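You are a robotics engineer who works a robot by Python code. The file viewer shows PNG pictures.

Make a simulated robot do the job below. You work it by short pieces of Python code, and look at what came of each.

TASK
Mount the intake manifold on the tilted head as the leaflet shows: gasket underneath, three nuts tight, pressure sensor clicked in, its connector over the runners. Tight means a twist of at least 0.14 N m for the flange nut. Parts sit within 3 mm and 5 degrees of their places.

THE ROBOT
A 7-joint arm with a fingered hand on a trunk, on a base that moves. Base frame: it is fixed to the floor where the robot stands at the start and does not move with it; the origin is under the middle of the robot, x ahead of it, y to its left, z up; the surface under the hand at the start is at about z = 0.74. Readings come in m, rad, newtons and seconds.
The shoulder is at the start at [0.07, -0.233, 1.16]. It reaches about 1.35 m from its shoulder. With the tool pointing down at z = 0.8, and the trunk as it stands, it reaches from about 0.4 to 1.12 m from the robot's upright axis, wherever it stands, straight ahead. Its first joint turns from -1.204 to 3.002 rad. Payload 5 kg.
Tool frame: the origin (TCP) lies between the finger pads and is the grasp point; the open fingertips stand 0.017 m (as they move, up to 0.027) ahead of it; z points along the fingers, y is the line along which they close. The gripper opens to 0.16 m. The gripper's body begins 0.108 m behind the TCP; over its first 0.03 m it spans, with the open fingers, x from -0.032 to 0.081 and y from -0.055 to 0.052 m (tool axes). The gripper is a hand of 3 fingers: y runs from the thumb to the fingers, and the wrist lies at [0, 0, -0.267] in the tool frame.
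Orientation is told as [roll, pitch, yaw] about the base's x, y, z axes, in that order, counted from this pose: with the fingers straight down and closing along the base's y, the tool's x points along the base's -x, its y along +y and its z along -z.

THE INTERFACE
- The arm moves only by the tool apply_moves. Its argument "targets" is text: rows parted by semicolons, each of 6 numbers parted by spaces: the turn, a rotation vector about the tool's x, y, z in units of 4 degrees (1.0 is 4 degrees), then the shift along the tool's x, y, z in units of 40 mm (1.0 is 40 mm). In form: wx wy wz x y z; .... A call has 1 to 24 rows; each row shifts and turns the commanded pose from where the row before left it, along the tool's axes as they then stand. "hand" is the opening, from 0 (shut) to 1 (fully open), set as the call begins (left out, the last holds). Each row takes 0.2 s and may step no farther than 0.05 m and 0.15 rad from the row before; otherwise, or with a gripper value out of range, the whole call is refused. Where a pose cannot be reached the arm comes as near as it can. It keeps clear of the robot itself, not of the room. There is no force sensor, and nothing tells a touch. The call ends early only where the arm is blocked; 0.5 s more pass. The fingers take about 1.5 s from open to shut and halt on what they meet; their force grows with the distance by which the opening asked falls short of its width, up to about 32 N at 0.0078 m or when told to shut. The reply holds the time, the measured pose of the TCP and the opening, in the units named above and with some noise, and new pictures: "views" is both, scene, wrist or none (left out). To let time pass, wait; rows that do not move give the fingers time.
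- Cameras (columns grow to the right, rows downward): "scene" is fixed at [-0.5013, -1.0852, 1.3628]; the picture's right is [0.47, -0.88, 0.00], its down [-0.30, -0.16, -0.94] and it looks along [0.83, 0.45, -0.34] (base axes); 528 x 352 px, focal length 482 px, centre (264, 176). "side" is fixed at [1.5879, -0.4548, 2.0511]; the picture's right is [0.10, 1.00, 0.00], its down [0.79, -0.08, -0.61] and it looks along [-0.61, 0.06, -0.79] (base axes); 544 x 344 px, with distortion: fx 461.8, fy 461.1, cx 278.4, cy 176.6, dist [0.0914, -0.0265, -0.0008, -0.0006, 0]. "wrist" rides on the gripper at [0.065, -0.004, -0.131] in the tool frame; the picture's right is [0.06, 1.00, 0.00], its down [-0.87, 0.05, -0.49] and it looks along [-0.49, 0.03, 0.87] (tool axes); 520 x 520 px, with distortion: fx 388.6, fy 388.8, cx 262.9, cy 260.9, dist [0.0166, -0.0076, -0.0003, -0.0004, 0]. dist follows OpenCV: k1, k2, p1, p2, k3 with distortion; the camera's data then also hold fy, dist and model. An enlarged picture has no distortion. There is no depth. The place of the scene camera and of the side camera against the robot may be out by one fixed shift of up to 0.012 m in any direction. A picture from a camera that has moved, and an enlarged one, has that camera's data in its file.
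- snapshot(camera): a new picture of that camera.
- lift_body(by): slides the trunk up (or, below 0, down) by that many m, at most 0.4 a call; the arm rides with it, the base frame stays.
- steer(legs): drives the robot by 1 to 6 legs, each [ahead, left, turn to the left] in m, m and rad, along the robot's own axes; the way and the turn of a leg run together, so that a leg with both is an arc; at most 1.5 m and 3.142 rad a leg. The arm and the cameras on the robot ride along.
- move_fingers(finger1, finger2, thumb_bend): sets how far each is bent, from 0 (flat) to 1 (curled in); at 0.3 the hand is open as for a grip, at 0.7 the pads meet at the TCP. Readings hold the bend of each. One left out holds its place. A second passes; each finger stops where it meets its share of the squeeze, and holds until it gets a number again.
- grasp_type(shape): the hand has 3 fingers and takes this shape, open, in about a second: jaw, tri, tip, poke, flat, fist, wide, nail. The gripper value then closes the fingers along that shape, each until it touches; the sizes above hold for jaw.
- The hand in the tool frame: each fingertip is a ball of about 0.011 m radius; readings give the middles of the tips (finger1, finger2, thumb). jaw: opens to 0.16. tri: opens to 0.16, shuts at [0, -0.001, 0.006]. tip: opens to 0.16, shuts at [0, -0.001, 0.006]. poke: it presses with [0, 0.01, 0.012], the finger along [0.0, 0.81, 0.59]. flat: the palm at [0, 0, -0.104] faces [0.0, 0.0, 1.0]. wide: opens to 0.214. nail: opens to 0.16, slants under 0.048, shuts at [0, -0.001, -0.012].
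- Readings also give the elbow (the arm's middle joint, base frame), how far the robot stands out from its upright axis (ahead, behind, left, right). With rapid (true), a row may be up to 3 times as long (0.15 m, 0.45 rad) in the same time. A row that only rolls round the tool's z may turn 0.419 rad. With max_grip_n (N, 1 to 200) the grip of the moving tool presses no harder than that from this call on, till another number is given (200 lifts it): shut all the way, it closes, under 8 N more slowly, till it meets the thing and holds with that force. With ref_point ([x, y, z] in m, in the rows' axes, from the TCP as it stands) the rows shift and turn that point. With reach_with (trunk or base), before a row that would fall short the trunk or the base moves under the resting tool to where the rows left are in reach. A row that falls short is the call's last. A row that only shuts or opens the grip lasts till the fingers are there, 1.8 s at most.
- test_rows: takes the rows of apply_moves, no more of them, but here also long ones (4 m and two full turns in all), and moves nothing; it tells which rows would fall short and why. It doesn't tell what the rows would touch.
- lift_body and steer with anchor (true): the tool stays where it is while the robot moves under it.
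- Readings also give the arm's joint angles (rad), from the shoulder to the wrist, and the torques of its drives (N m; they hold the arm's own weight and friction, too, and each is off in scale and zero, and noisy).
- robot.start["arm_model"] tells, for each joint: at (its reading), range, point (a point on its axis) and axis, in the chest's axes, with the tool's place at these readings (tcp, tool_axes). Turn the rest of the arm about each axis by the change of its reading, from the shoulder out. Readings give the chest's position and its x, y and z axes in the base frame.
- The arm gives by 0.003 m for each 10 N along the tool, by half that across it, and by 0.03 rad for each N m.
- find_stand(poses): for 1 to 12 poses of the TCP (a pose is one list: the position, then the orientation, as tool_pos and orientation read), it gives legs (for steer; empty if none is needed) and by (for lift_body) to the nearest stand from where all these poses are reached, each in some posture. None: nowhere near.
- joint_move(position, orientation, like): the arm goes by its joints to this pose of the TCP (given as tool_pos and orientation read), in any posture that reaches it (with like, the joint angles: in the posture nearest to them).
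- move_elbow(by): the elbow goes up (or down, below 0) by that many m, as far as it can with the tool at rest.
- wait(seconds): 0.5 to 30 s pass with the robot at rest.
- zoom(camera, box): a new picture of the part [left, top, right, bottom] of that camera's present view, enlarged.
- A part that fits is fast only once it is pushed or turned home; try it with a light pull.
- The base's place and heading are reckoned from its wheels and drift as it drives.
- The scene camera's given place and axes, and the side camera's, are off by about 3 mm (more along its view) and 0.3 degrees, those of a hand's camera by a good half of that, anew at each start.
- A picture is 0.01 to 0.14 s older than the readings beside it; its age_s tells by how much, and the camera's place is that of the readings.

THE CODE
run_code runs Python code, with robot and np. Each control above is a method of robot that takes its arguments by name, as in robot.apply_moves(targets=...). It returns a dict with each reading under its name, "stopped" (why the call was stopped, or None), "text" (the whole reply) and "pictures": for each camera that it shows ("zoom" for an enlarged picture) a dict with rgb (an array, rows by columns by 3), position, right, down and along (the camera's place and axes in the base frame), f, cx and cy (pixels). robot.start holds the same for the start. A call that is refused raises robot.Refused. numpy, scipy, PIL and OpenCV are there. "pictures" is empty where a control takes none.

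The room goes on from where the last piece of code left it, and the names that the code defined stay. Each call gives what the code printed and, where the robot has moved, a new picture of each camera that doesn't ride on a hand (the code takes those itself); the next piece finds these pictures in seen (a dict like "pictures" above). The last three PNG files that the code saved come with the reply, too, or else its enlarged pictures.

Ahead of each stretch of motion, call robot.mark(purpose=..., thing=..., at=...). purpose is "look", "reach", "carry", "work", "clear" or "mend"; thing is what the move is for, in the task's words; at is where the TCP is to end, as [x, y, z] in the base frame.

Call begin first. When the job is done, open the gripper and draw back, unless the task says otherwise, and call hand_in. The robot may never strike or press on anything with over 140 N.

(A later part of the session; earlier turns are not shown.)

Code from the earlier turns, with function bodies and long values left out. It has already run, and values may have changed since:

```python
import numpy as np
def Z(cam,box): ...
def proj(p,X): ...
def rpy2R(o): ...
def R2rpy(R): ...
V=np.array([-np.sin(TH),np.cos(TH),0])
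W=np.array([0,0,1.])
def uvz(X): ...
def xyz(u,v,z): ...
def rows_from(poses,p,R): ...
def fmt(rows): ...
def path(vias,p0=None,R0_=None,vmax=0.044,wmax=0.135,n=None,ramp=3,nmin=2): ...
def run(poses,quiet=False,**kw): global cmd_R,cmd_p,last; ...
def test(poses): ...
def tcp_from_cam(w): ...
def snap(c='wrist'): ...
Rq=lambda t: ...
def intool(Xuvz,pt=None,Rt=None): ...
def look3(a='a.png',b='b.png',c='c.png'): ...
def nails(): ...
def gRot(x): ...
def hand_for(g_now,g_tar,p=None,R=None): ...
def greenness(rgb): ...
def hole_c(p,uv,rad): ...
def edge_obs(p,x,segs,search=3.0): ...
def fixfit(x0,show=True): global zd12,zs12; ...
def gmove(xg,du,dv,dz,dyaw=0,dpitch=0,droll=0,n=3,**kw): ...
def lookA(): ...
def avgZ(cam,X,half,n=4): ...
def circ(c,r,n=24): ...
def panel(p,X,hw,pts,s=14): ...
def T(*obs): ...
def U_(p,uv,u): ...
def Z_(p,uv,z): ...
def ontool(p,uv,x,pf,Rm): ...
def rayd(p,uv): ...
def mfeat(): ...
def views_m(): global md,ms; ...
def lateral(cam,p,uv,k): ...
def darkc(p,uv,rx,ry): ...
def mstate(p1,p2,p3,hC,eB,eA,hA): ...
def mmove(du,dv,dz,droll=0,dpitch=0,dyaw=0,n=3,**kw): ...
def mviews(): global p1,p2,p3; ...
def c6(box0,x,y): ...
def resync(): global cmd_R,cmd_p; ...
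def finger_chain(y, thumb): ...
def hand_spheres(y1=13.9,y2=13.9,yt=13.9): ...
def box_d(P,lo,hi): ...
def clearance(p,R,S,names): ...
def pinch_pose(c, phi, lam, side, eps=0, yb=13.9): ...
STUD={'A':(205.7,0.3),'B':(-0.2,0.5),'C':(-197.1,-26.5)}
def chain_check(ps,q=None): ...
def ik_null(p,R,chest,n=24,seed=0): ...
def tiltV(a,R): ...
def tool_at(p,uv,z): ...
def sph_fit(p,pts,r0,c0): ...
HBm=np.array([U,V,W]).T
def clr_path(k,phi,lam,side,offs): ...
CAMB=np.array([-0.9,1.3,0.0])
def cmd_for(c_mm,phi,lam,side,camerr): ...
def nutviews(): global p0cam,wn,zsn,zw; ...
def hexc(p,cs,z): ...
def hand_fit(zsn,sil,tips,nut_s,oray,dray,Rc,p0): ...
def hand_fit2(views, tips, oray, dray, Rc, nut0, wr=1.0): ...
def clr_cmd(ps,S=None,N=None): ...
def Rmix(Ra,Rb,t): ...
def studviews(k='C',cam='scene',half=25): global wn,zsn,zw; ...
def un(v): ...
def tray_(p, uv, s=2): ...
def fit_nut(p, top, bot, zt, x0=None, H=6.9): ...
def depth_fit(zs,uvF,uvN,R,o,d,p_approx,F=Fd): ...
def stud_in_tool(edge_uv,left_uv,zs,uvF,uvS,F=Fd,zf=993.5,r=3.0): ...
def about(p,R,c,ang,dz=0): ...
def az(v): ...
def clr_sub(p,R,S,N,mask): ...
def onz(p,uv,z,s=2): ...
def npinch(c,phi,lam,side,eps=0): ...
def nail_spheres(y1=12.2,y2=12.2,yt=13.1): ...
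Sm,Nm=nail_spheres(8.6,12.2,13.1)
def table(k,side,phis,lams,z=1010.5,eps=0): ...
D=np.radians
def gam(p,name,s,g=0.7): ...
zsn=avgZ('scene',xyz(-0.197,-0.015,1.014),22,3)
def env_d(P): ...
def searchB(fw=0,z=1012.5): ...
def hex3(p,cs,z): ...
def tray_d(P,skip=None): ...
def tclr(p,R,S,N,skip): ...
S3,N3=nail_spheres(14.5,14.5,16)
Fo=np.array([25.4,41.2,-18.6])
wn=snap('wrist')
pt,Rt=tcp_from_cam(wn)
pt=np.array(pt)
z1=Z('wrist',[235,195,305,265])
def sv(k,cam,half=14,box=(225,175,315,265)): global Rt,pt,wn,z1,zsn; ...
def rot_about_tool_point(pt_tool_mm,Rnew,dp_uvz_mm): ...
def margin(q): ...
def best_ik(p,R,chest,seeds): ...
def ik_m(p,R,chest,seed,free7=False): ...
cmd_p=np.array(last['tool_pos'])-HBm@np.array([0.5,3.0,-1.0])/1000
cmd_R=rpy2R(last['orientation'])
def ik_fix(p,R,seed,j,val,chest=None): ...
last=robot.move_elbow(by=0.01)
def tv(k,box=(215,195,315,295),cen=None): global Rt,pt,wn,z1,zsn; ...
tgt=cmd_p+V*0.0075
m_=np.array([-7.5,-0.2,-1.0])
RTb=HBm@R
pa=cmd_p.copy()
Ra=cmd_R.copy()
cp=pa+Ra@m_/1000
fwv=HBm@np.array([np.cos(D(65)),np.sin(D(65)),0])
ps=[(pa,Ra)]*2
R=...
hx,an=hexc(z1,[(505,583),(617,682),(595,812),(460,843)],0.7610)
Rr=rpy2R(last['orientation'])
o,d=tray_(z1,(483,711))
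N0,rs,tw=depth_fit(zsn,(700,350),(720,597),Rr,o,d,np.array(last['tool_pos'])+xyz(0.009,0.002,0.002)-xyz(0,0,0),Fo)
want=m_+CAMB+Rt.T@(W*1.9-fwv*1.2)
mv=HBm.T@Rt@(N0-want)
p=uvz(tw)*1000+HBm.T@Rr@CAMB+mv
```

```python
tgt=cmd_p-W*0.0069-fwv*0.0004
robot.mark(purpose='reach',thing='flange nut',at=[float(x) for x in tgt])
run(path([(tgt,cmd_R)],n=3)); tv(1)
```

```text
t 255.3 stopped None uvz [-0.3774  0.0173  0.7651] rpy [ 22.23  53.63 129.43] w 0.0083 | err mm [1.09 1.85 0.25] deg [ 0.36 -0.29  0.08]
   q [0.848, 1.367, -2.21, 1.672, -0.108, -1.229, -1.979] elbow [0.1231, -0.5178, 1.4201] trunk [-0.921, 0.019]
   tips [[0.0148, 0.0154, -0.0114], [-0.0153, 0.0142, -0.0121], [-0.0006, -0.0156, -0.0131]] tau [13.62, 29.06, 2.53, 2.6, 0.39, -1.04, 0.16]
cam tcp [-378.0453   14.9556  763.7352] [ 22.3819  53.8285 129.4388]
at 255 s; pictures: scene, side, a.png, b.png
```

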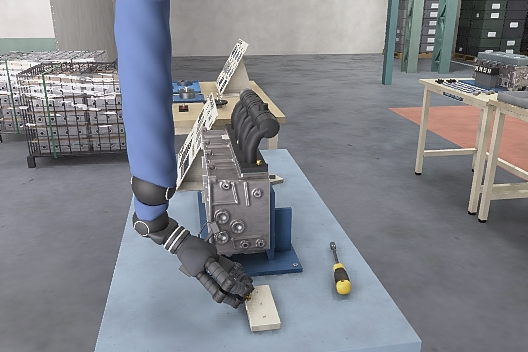

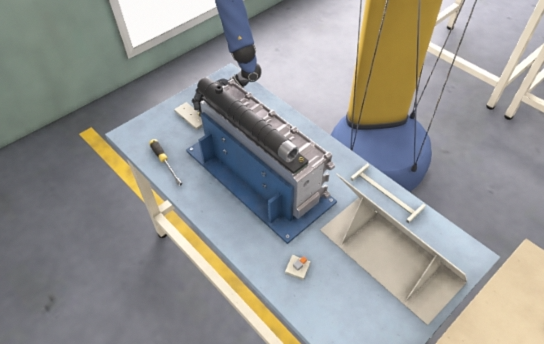

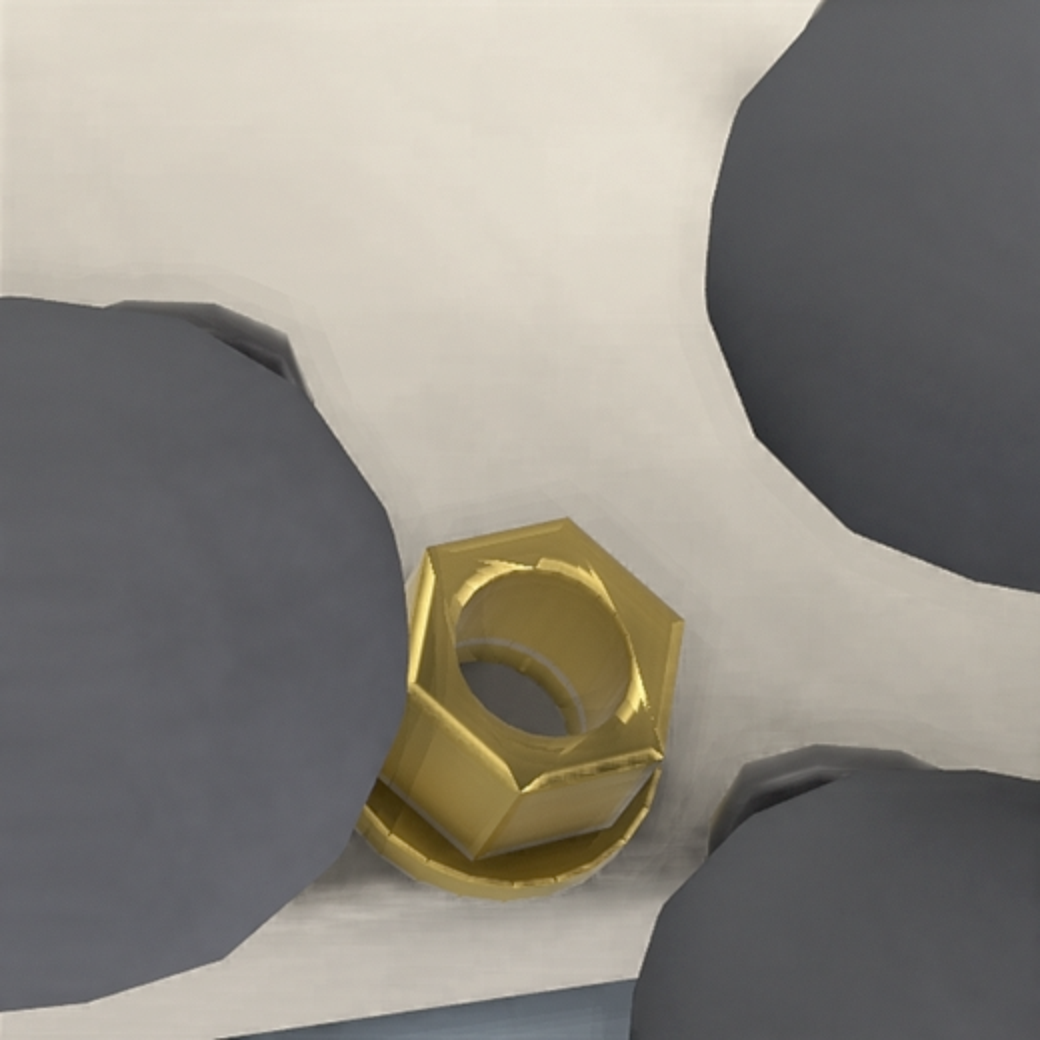

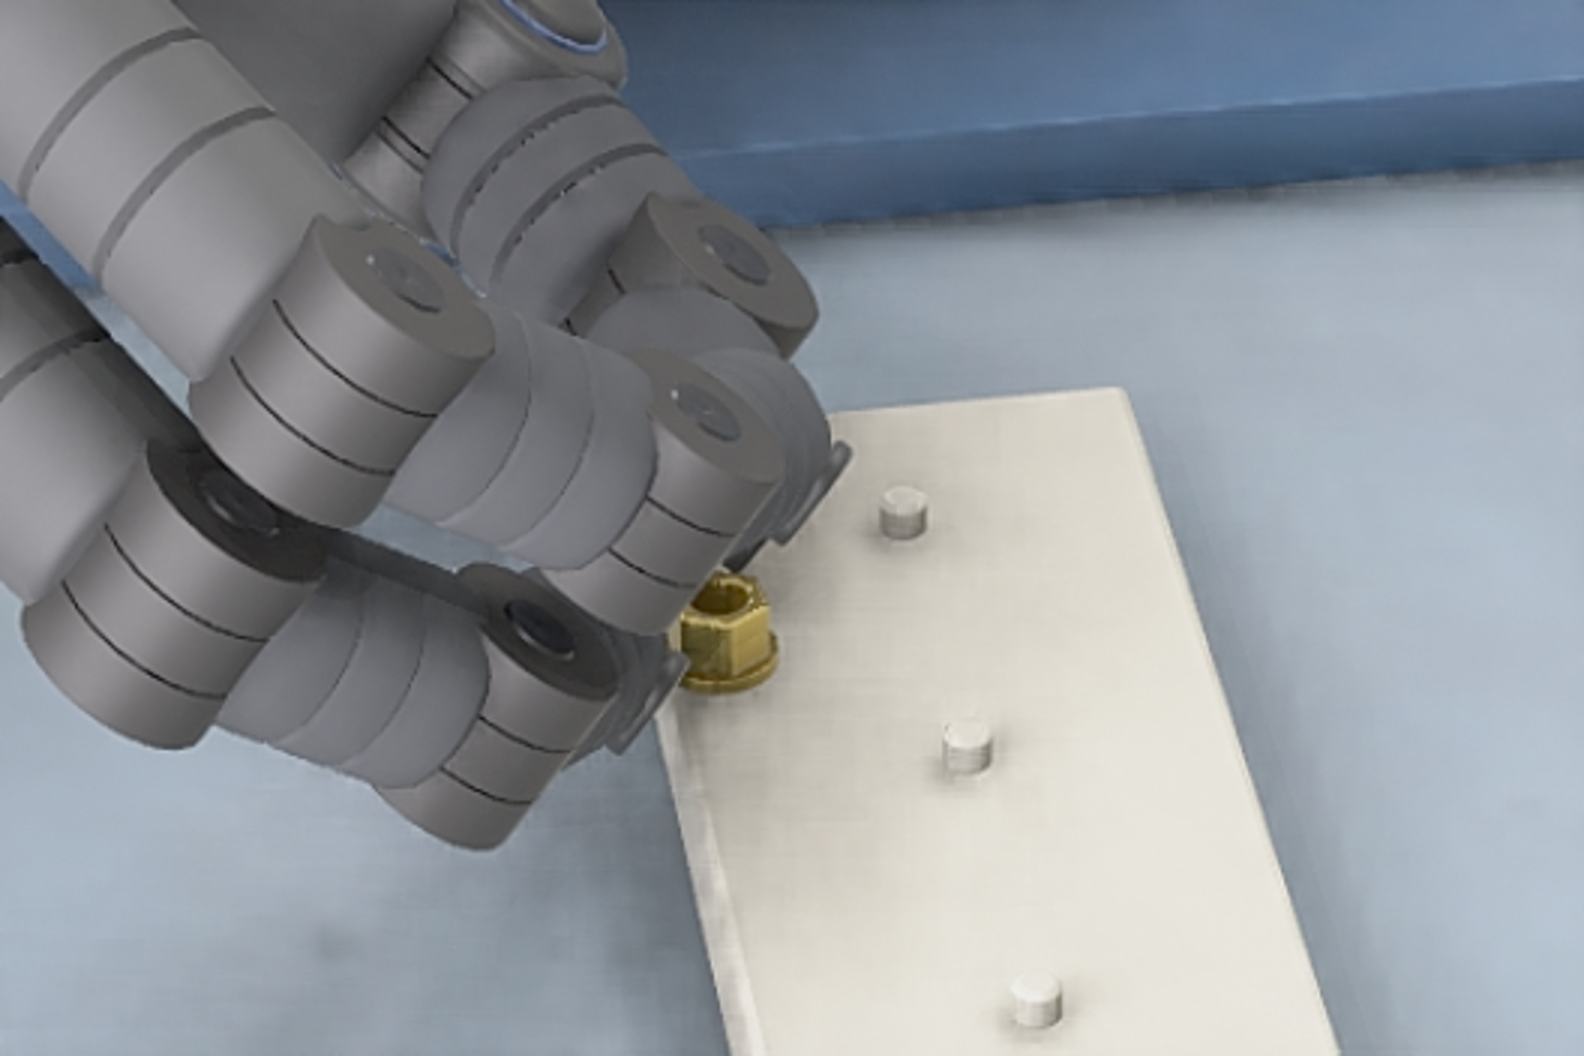

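```python
run([(cmd_p,cmd_R)],hand=0,max_grip_n=3); tv(1)
```

```text
t 256.1 stopped None uvz [-0.3779  0.0172  0.7646] rpy [ 22.52  53.63 129.6 ] w 0.0014 | err mm [ 0.61  1.71 -0.25] deg [ 0.26 -0.16  0.02]
   q [0.848, 1.367, -2.208, 1.672, -0.11, -1.229, -1.979] elbow [0.1231, -0.5178, 1.4201] trunk [-0.921, 0.019]
   tips [[0.015, 0.0097, -0.0124], [-0.015, 0.0116, -0.0111], [-0.0001, -0.0136, -0.013]] tau [11.4, 29.87, 5.65, 2.42, 0.52, -1.47, 0.05]
cam tcp [-378.486    14.7003  763.2872] [ 22.5419  53.7923 129.5747]
at 256 s; pictures: scene, side, a.png, b.png
```

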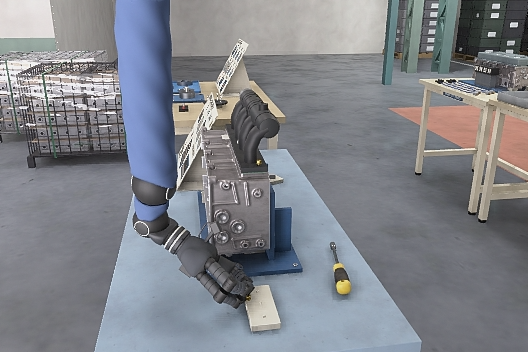

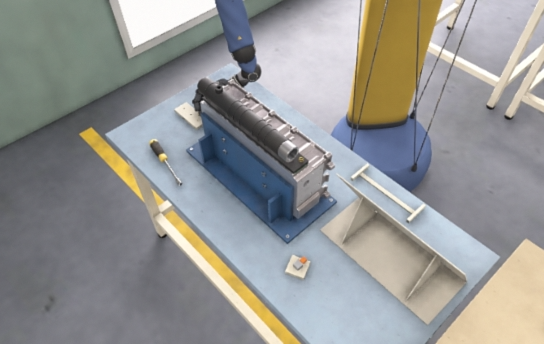

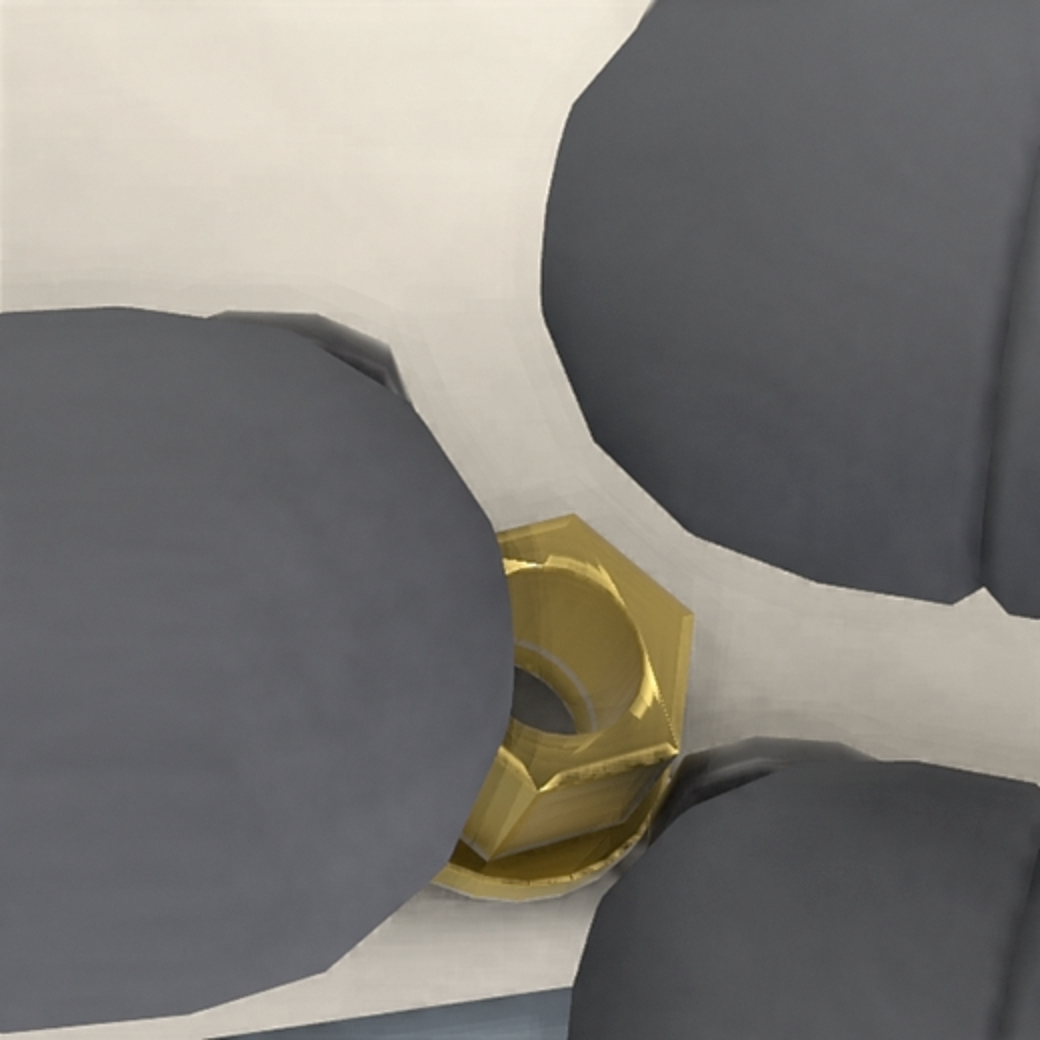

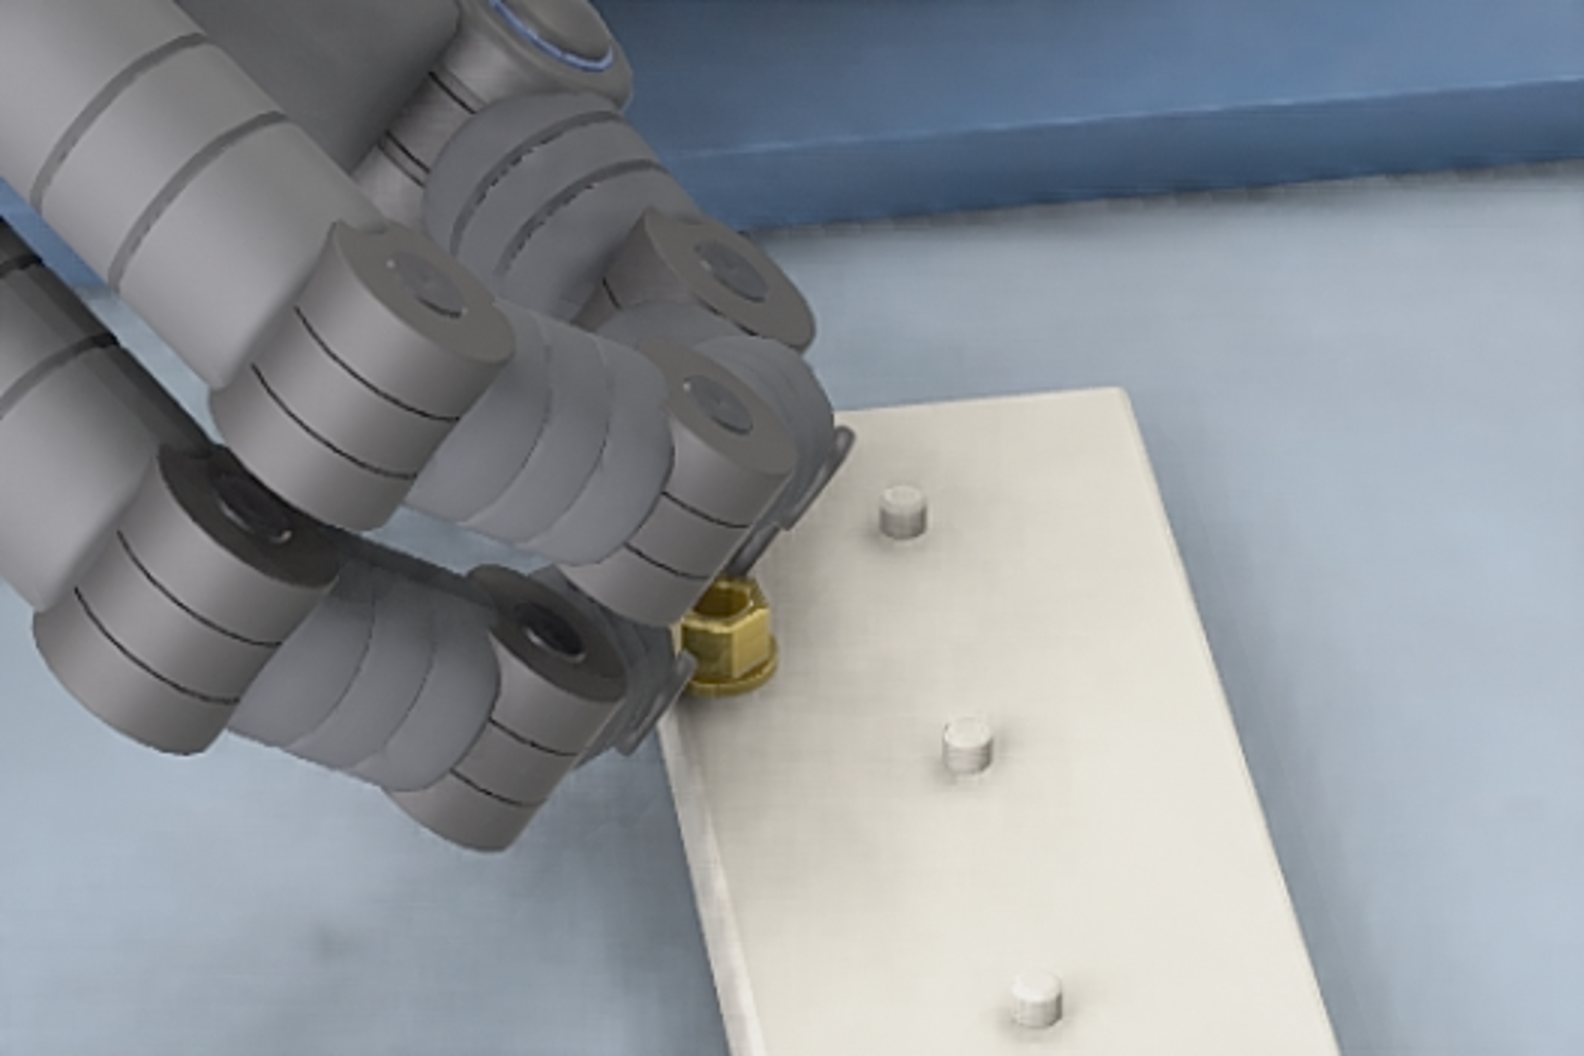

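```python
zcl=z1; zscl=zsn; Rcl=rpy2R(last['orientation']); ptcl,Rtcl=pt,Rt
OFFC=np.array([8.5,4.0,3.5])   # fixed - commanded, since the sidestep
p,R=npinch((STUD['B'][0],STUD['B'][1]+1.3,1012.5),178,61,-1,2); RBb=HBm@R; pB=xyz(*((p-OFFC)/1000))
pBh=pB+V*0.014+W*0.012
def carry(v1,z1_,lamm):
    p_,R_=npinch((0,0,0),165,lamm,-1); Rm=HBm@R_
    return [(cmd_p+W*0.02,cmd_R),(xyz(-0.378,0.025,0.86),cmd_R),(xyz(-0.33,v1*0.7,1.0),Rm),(xyz(-0.2,v1,z1_),Rm),(xyz(-0.05,v1,z1_-0.005),RBb),(pBh,RBb)]
for v1,z1_,lamm in ((0.045,1.035,57),(0.05,1.035,45)):
    vs=carry(v1,z1_,lamm); ps=path(vs,vmax=0.04); print(len(ps),[(round(float(c[0])),c[1][:3],c[2]) for c in clr_cmd(ps,Sm,Nm)]); test(ps); print(np.round(chain_check(ps)[::2],2))
```

```text
18 [(36, 'hea', 'palm'), (36, 'hea', 'palm'), (37, 'hea', 'palm'), (39, 'hea', 'palm'), (40, 'hea', 'palm'), (38, 'hea', 'th2'), (24, 'hea', 'th2'), (23, 'hea', 'th2'), (32, 'hea', 'th1'), (37, 'hea', 'f20'), (36, 'hea', 'f2n'), (36, 'hea', 'f2n'), (35, 'hea', 'f20'), (33, 'hea', 'f20'), (31, 'hea', 'th1'), (29, 'fla', 'f2n'), (18, 'fla', 'f2n'), (16, 'fla', 'f2n')]
every row is in reach
fingertips at the last pose, as now bent (base frame): [[0.556, -0.425, 1.048], [0.539, -0.422, 1.023], [0.563, -0.407, 1.03]]
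[[ 0.85  1.38 -2.2   1.68 -0.13 -1.23 -1.98  0.  ]
 [ 0.92  1.49 -2.2   1.8  -0.07 -1.26 -2.12  0.  ]
 [ 0.92  1.65 -2.14  1.95  0.19 -1.26 -2.5   0.  ]
 [ 0.88  1.76 -2.04  2.08  0.34 -1.23 -2.77  0.  ]
 [ 0.99  1.78 -2.    2.18  0.17 -1.31 -2.75  0.  ]
 [ 1.86  1.82 -2.57  2.22 -0.31 -1.43 -2.6   0.  ]
 [ 1.64  1.58 -2.57  2.21  0.34 -1.49 -3.    0.  ]
 [ 1.63  1.42 -2.57  2.19  0.24 -1.52 -2.89  0.  ]
 [ 0.71  1.42 -1.48  2.11  0.14 -1.49 -3.    0.  ]]
18 [(36, 'hea', 'palm'), (36, 'hea', 'palm'), (37, 'hea', 'palm'), (40, 'hea', 'palm'), (41, 'hea', 'palm'), (38, 'hea', 'th2'), (28, 'hea', 'th2'), (33, 'hea', 'th1'), (35, 'hea', 'th1'), (35, 'hea', 'f2n'), (36, 'hea', 'f2n'), (35, 'hea', 'f2n'), (34, 'hea', 'f2n'), (32, 'hea', 'f2n'), (30, 'hea', 'th1'), (30, 'fla', 'f2n'), (18, 'fla', 'f2n'), (16, 'fla', 'f2n')]
would fall short: row 14, 15 (row 14: joint 5 at its end (1 is at the shoulder); short by 0.027 m and 0.07 rad; another posture of the arm reaches the last pose; with reach_with the robot looks for a place from which the rows are in reach)
fingertips at the last pose, as now bent (base frame): [[0.556, -0.425, 1.048], [0.539, -0.422, 1.024], [0.563, -0.407, 1.03]]
[[ 0.85  1.38 -2.2   1.68 -0.13 -1.23 -1.98  0.  ]
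 [ 0.93  1.49 -2.2   1.8  -0.07 -1.26 -2.12  0.  ]
 [ 0.96  1.68 -2.12  1.96 -0.   -1.19 -2.38  0.  ]
 [ 1.04  1.85 -1.98  2.1  -0.25 -1.05 -2.41  0.  ]
 [ 1.12  1.83 -1.86  2.18 -0.65 -1.06 -2.18  0.  ]
 [ 1.18  1.67 -1.78  2.2  -1.13 -1.09 -1.75  0.  ]
 [ 1.17  1.46 -1.8   2.19 -1.44 -1.28 -1.42  0.  ]
 [-0.05  1.18 -0.35  2.14 -1.47 -1.61 -1.88  0.  ]
 [ 0.31  1.23 -0.74  2.05 -1.47 -1.54 -1.78  0.  ]]
at 256 s; pictures: scene, side
```

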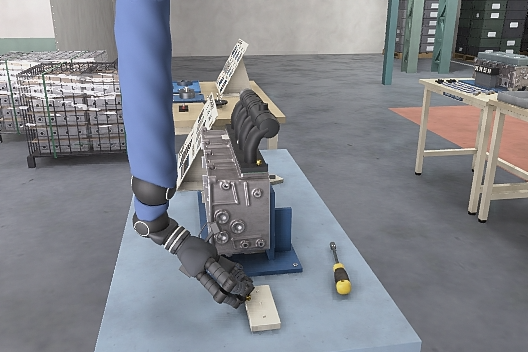

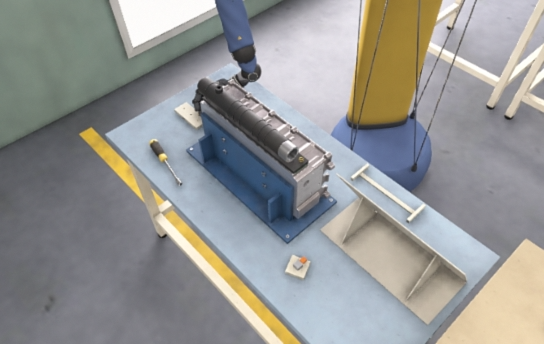

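```python
robot.mark(purpose='carry',thing='flange nut',at=[float(x) for x in pB])
run([(cmd_p+W*d,cmd_R) for d in (0.002,0.007,0.014,0.02)]); tv(1)
def carry(v1,z1_,lamm,phim,lam2):
    Rm=HBm@npinch((0,0,0),phim,lamm,-1)[1]; Rm2=HBm@npinch((0,0,0),172,lam2,-1)[1]
    return [(xyz(-0.383,0.02,0.88),cmd_R),(xyz(-0.345,v1*0.6,1.005),Rm),(xyz(-0.2,v1,z1_),Rm),(xyz(-0.06,v1,z1_-0.005),Rm2),(pBh,RBb)]
for a in ((0.045,1.035,55,155,58),(0.045,1.035,53,160,57),(0.045,1.035,57,160,59),(0.045,1.035,51,155,58)):
    ps=path(carry(*a),vmax=0.04); qq=chain_check(ps); print(a,len(ps),round(min(c[0] for c in clr_cmd(ps[:-2],Sm,Nm))),min(margin(x[:7]) for x in qq).round(2),np.round(qq[-1],2)); test(ps)
```

```text
t 257.2 stopped None uvz [-0.3781  0.0163  0.7854] rpy [ 22.52  53.63 129.6 ] w 0.0001 | err mm [0.36 0.89 0.55] deg [ 0.26 -0.16  0.02]
   q [0.846, 1.414, -2.175, 1.716, -0.084, -1.237, -2.044] elbow [0.1032, -0.5232, 1.4351] trunk [-0.921, 0.019]
   tips [[0.015, 0.0097, -0.0124], [-0.0156, 0.0133, -0.0106], [-0.0008, -0.0117, -0.0137]] tau [12.72, 29.28, 5.37, 1.85, 0.73, -1.6, 0.03]
cam tcp [-379.7386   14.1883  785.3644] [ 22.5115  53.7865 129.5429]
(0.045, 1.035, 55, 155, 58) 18 27 0.0 [ 1.71  1.02 -2.57  2.03 -1.47 -1.25 -1.05  0.  ]
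would fall short: row 12, 13, 14, 15 (row 12: joint 1, 5 at its end (1 is at the shoulder); short by 0.038 m and 0.07 rad; another posture of the arm reaches the last pose; with reach_with the robot looks for a place from which the rows are in reach)
fingertips at the last pose, as now bent (base frame): [[0.556, -0.425, 1.048], [0.538, -0.422, 1.023], [0.563, -0.408, 1.03]]
(0.045, 1.035, 53, 160, 57) 18 27 0.0 [ 1.71  1.02 -2.57  2.03 -1.47 -1.25 -1.05  0.  ]
would fall short: row 13, 14, 15, 16, 18 (row 13: joint 1 at its end (1 is at the shoulder); short by 0.02 m and 0.035 rad; another posture of the arm reaches the last pose; with reach_with the robot looks for a place from which the rows are in reach)
fingertips at the last pose, as now bent (base frame): [[0.556, -0.425, 1.048], [0.538, -0.422, 1.023], [0.562, -0.408, 1.03]]
(0.045, 1.035, 57, 160, 59) 18 28 0.0 [ 0.43  1.39 -1.05  2.09 -0.48 -1.49 -2.54  0.  ]
would fall short: row 11, 13 (row 11: joint 5 at its end (1 is at the shoulder); short by 0.041 m and 0.0 rad; another posture of the arm reaches the last pose; with reach_with the robot looks for a place from which the rows are in reach)
fingertips at the last pose, as now bent (base frame): [[0.556, -0.425, 1.048], [0.538, -0.422, 1.023], [0.562, -0.407, 1.03]]
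(0.045, 1.035, 51, 155, 58) 18 27 0.0 [ 1.71  1.02 -2.57  2.03 -1.47 -1.25 -1.05  0.  ]
would fall short: row 13, 14, 15, 18 (row 13: joint 1 at its end (1 is at the shoulder); short by 0.011 m and 0.017 rad; another posture of the arm reaches the last pose; with reach_with the robot looks for a place from which the rows are in reach)
fingertips at the last pose, as now bent (base frame): [[0.556, -0.425, 1.048], [0.538, -0.422, 1.024], [0.562, -0.408, 1.03]]
at 257 s; pictures: scene, side, a.png, b.png
```

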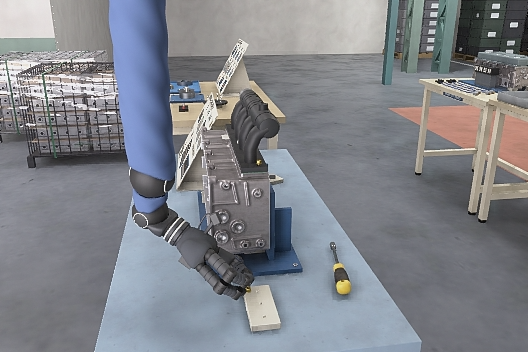

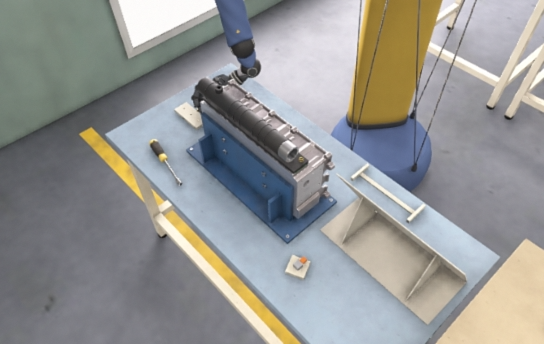

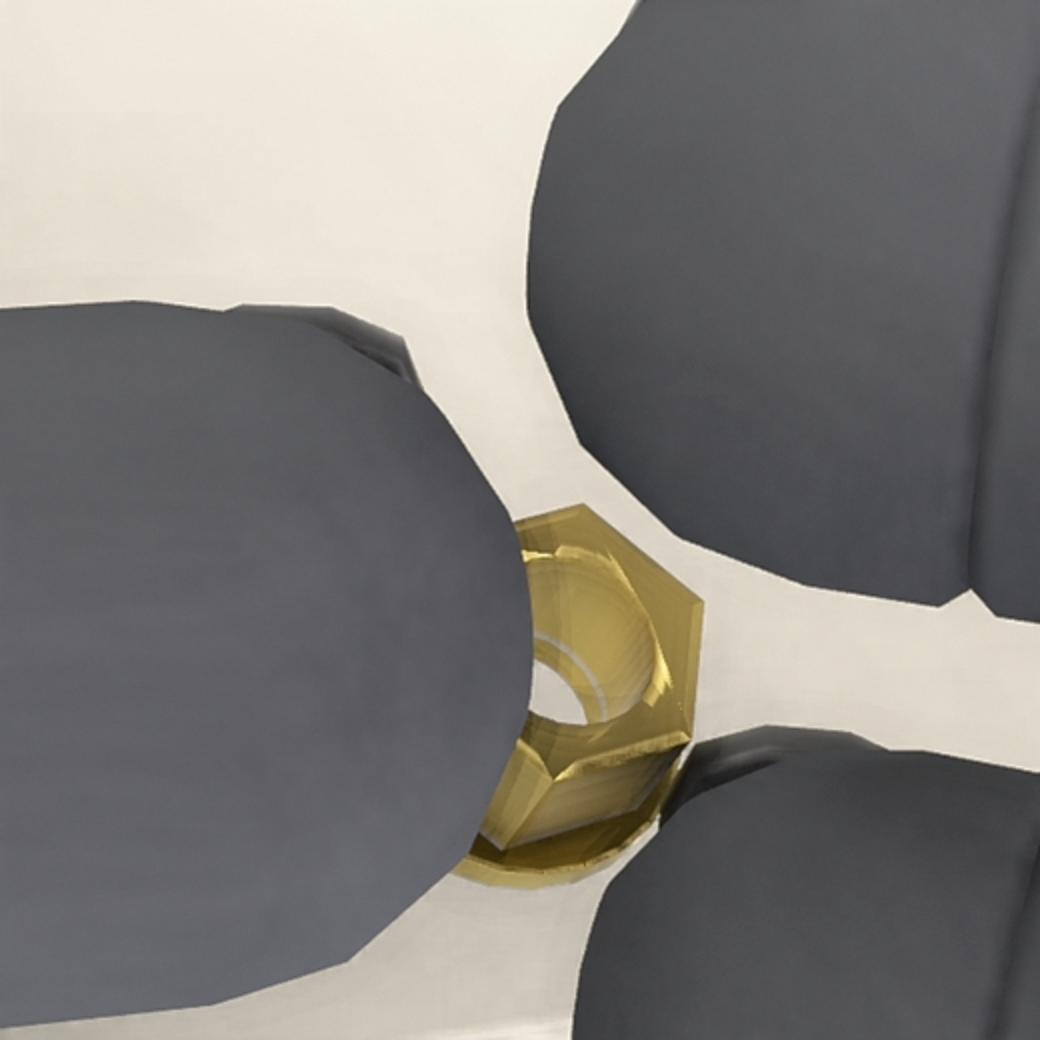

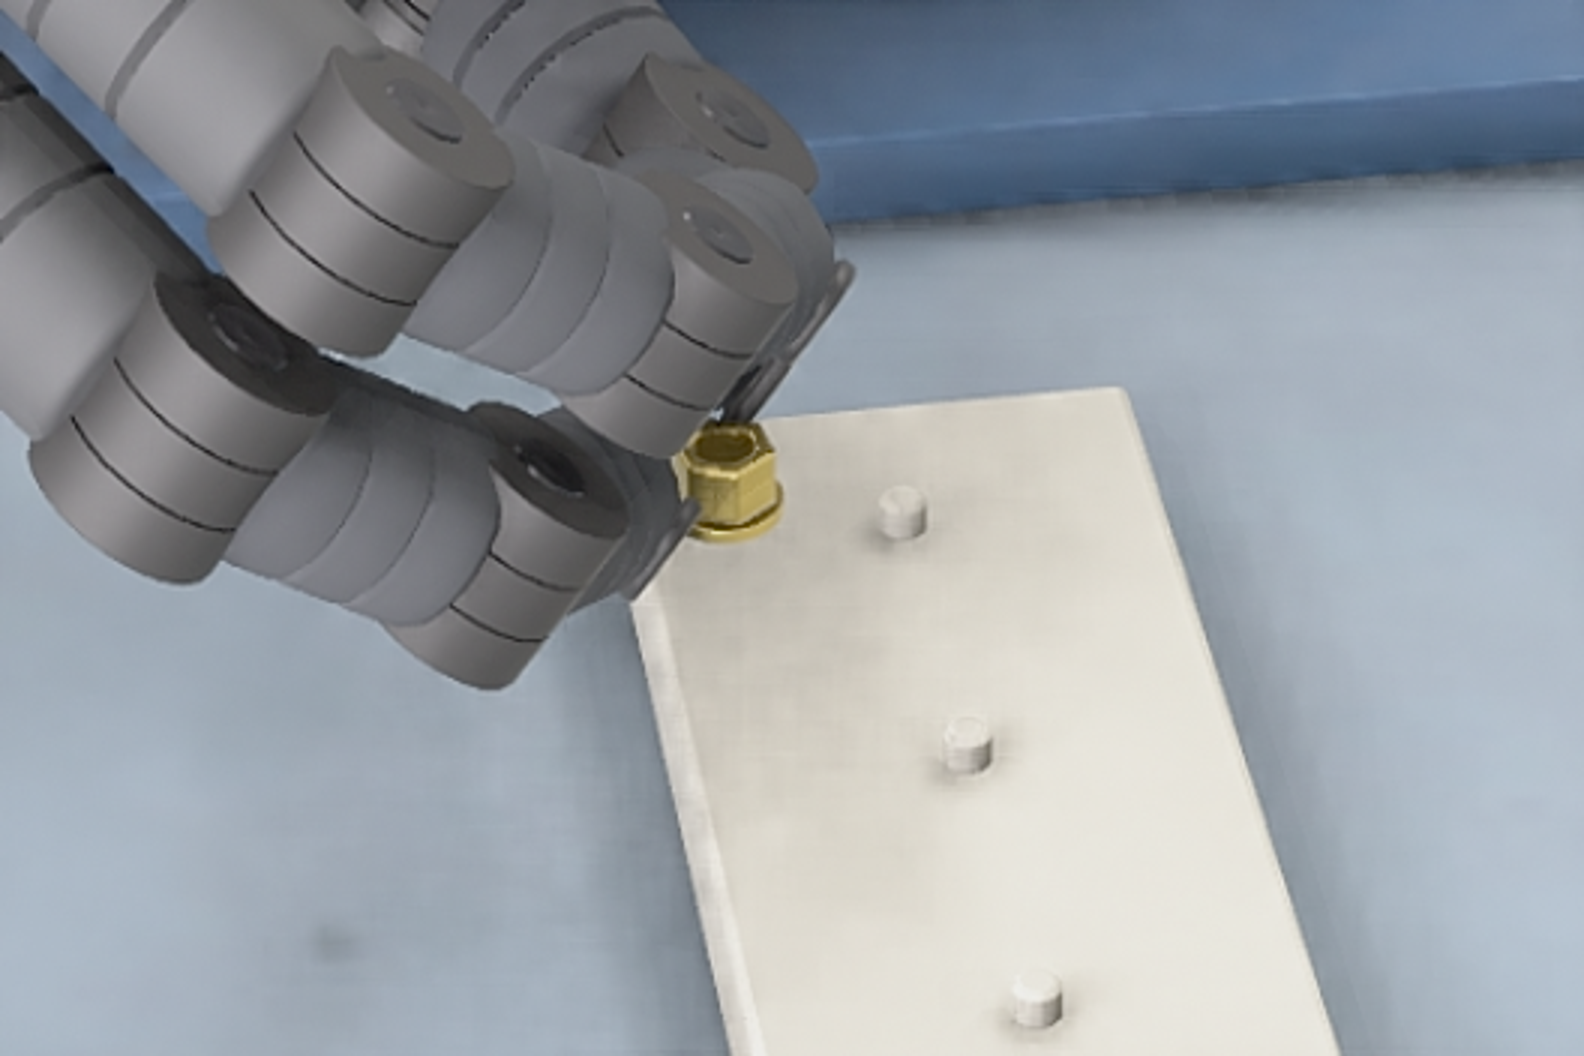

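```python
def tst(ps):
    r=robot.test_rows(targets=fmt(rows_from(ps,cmd_p,cmd_R))); return r['text'].split('\n')[0][:75]
for phim in (163,167,171,175):
    for lamm in (54,57,60):
        o=[]
        for v1 in (0.04,0.05):
            ps=path(carry(v1,1.035,lamm,phim,59),vmax=0.04); o.append(tst(ps))
        print(phim,lamm,o)
```

```text
163 54 ['would fall short: row 13, 14, 15 (row 13: joint 3, 5 at its end (1 is at th', 'would fall short: row 12, 13, 14, 15 (row 12: joint 3, 5 at its end (1 is a']
163 57 ['would fall short: row 12, 13 (row 12: joint 3, 5 at its end (1 is at the sh', 'would fall short: row 11, 12, 13, 16 (row 11: joint 3 at its end (1 is at t']
163 60 ['would fall short: row 13 (row 13: joint 3, 7 at its end (1 is at the should', 'would fall short: row 13 (row 13: joint 3, 7 at its end (1 is at the should']
167 54 ['every row is in reach', 'every row is in reach']
167 57 ['every row is in reach', 'every row is in reach']
167 60 ['every row is in reach', 'every row is in reach']
171 54 ['every row is in reach', 'every row is in reach']
171 57 ['every row is in reach', 'every row is in reach']
171 60 ['every row is in reach', 'every row is in reach']
175 54 ['every row is in reach', 'every row is in reach']
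175 57 ['every row is in reach', 'every row is in reach']
175 60 ['every row is in reach', 'every row is in reach']
at 257 s; pictures: scene, side
```

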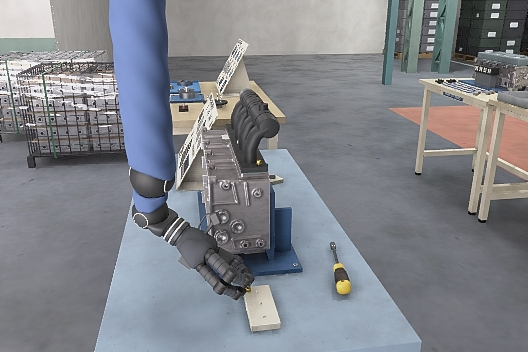

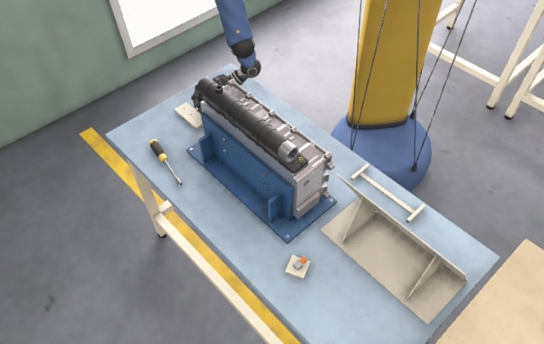

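```python
pBh=pB+V*0.016+W*0.012
ps=path(carry(0.055,1.04,57,172,59),vmax=0.04); print(tst(ps),[round(float(c[0])) for c in clr_cmd(ps,Sm,Nm)])
assert tst(ps).startswith('every')
robot.mark(purpose='carry',thing='flange nut',at=[float(x) for x in pB])
run(ps)
def bv():
    global wn,z1,zsn,pt,Rt
    wn=snap('wrist'); pt,Rt=tcp_from_cam(wn); pt=np.array(pt); gam(wn,'c.png',2,0.6)
    z1=Z('wrist',[215,195,315,295]); gam(z1,'a.png',2,0.7)
    zsn=avgZ('scene',xyz(0,0.015,1.016),16,3); gam(zsn,'b.png',3)
    print('cam tcp',uvz(pt)*1000,np.degrees(R2rpy(Rt)))
bv()
```

```text
every row is in reach [37, 40, 41, 44, 51, 45, 39, 35, 35, 38, 38, 38, 36, 35, 33, 32, 19, 16]
t 268.7 stopped None uvz [-0.0101  0.0081  1.0253] rpy [ 28.99  56.09 158.25] w 0.0001 | err mm [-3.34 -1.24 -1.5 ] deg [ 0.3  -0.05  0.31]
   q [0.456, 1.307, -0.955, 2.07, -1.237, -1.504, -1.901] elbow [0.1232, -0.5099, 1.3814] trunk [-0.921, 0.019]
   tips [[0.015, 0.0097, -0.0124], [-0.0145, 0.0114, -0.0105], [-0.0008, -0.0117, -0.0137]] tau [22.06, 32.25, 15.09, 7.29, 0.38, -1.64, -0.06]
cam tcp [ -11.2664    7.6454 1024.6275] [ 29.0643  56.1585 158.126 ]
at 269 s; pictures: scene, side, c.png, a.png, b.png
```

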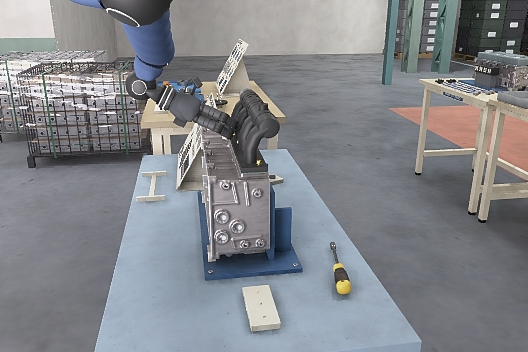

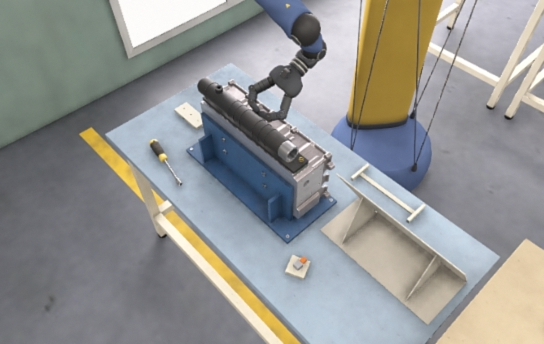

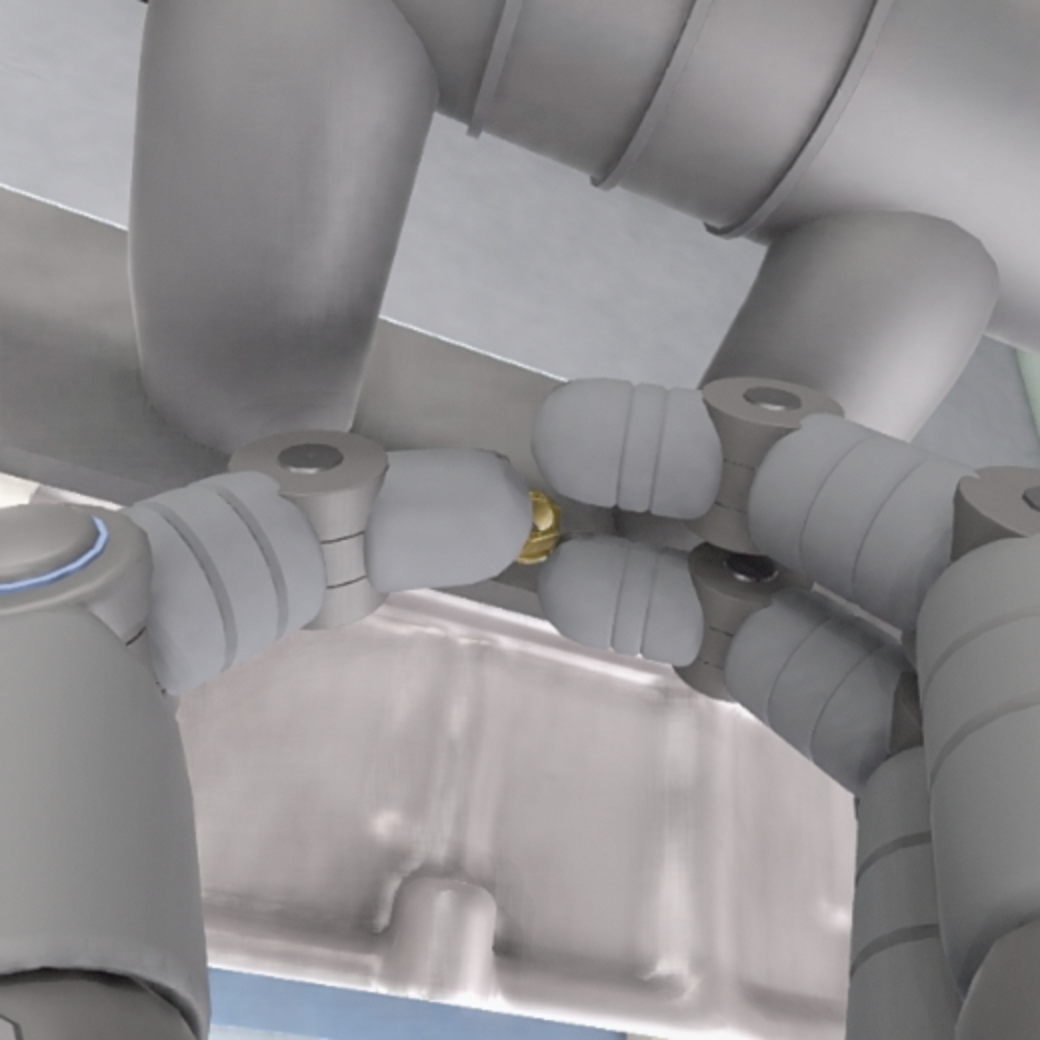

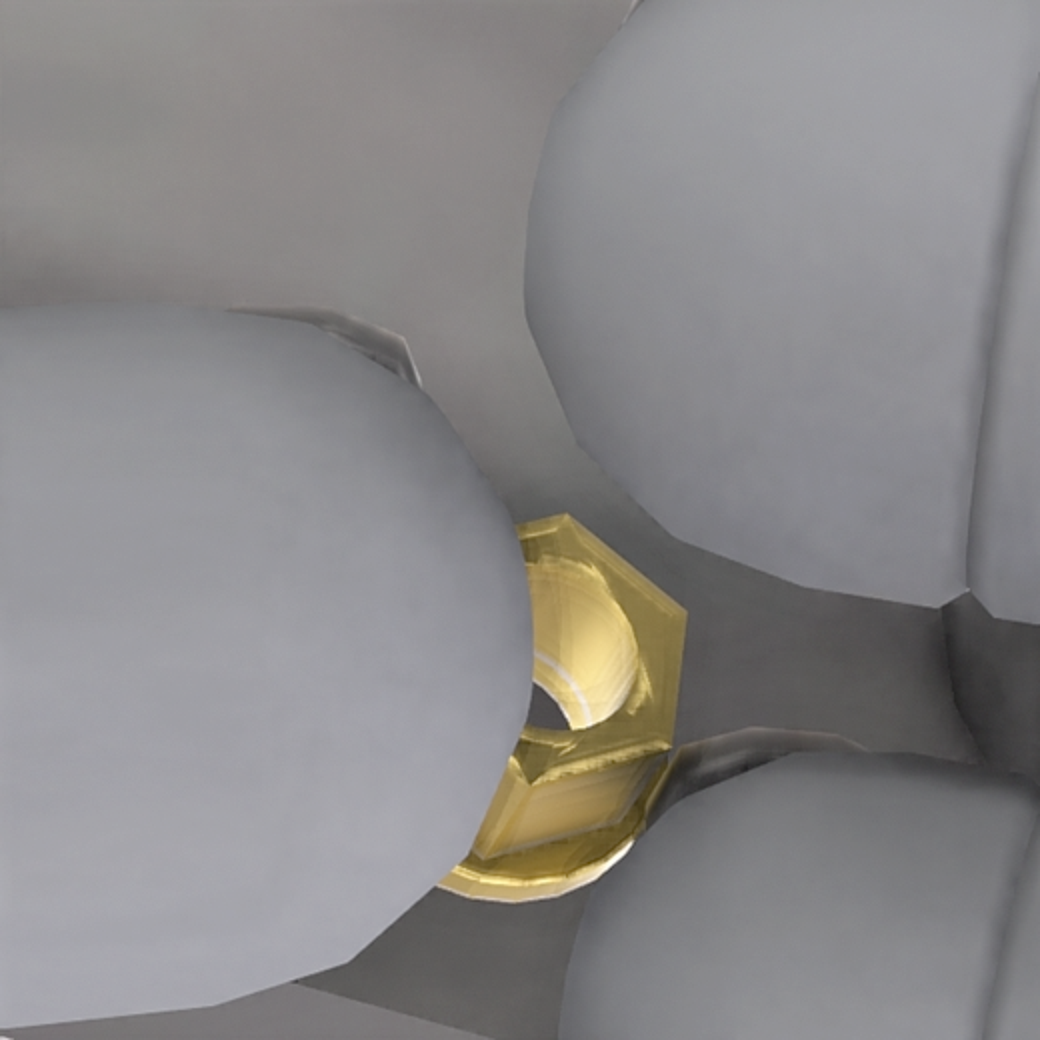

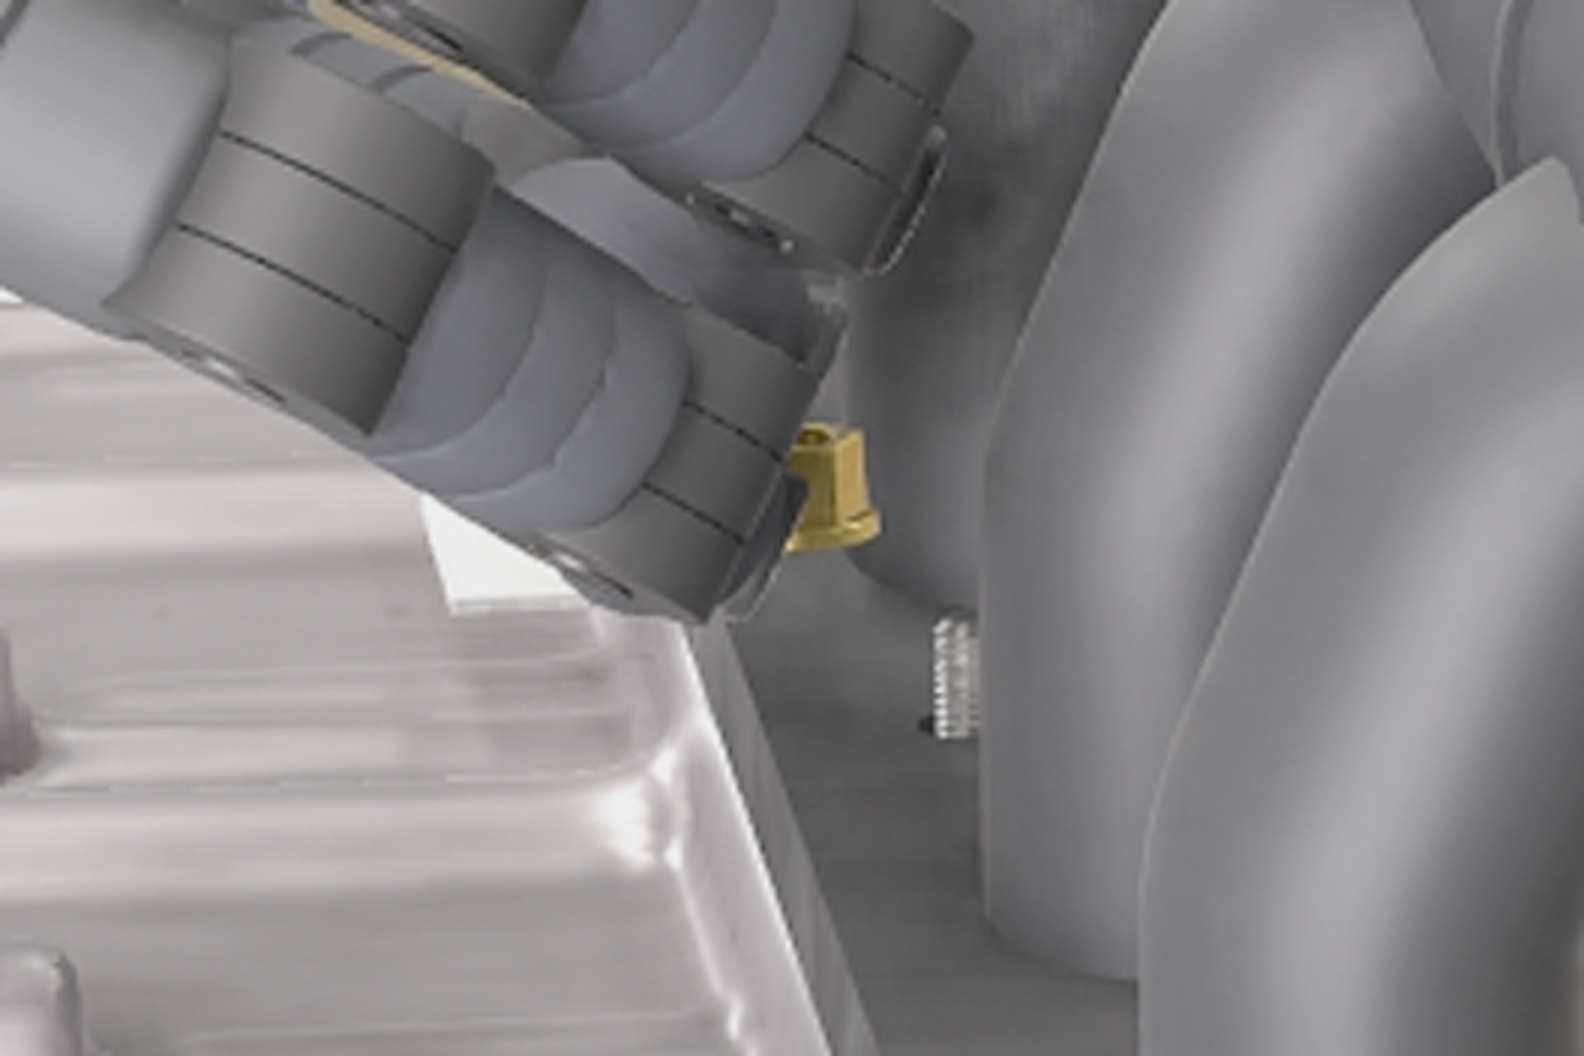

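```python
pt_,Rt_=pt,Rt; pt,Rt=ptcl,Rtcl
o,d=tray_(zcl,(557,652)); Ncl,rs,tw=depth_fit(zscl,(718,404),(719,600),Rcl,o,d,xyz(-0.369,0.018,0.767),np.array([25.4,36.9,-18.5])); print('nut top at closing',Ncl,rs)
pt,Rt=pt_,Rt_
for zt in (Ncl[2],Ncl[2]+0.7):
    c,Rn,e=fit_nut(z1,[(0,(567,514)),(1,(686,611)),(2,(672,746)),(3,(529,783))],[(3,(484,857)),(2,(622,822))],zt,x0=[-7,1,-0.3,-1.0,0.3])
    ax=HBm.T@Rt@Rn[:,2]; NB=c+Rn[:,2]*8.6; print(c,ax,np.degrees(np.arccos(-ax[2])),e,'bottom cam',uvz(pt+Rt@NB/1000)*1000)
zL=Z('wrist',[50,120,200,270]); gam(zL,'a.png',2,0.6); zR=Z('wrist',[170,140,330,340]); gam(zR,'b.png',2,0.6)
```

```text
nut top at closing [-6.0498  2.526  -2.5408] [-0.0107  0.0794 -0.0293]
[-5.7932  2.2126 -2.5408] [-0.0802 -0.0632 -0.9948] 5.861065058916515 0.057935667252605606 bottom cam [ -15.6212   11.8579 1013.0961]
[-6.1944  2.2557 -1.8408] [-0.0806 -0.0629 -0.9948] 5.869750557420838 0.048534638417150805 bottom cam [ -15.8114   11.4369 1012.4339]
at 269 s; pictures: a.png, b.png
```

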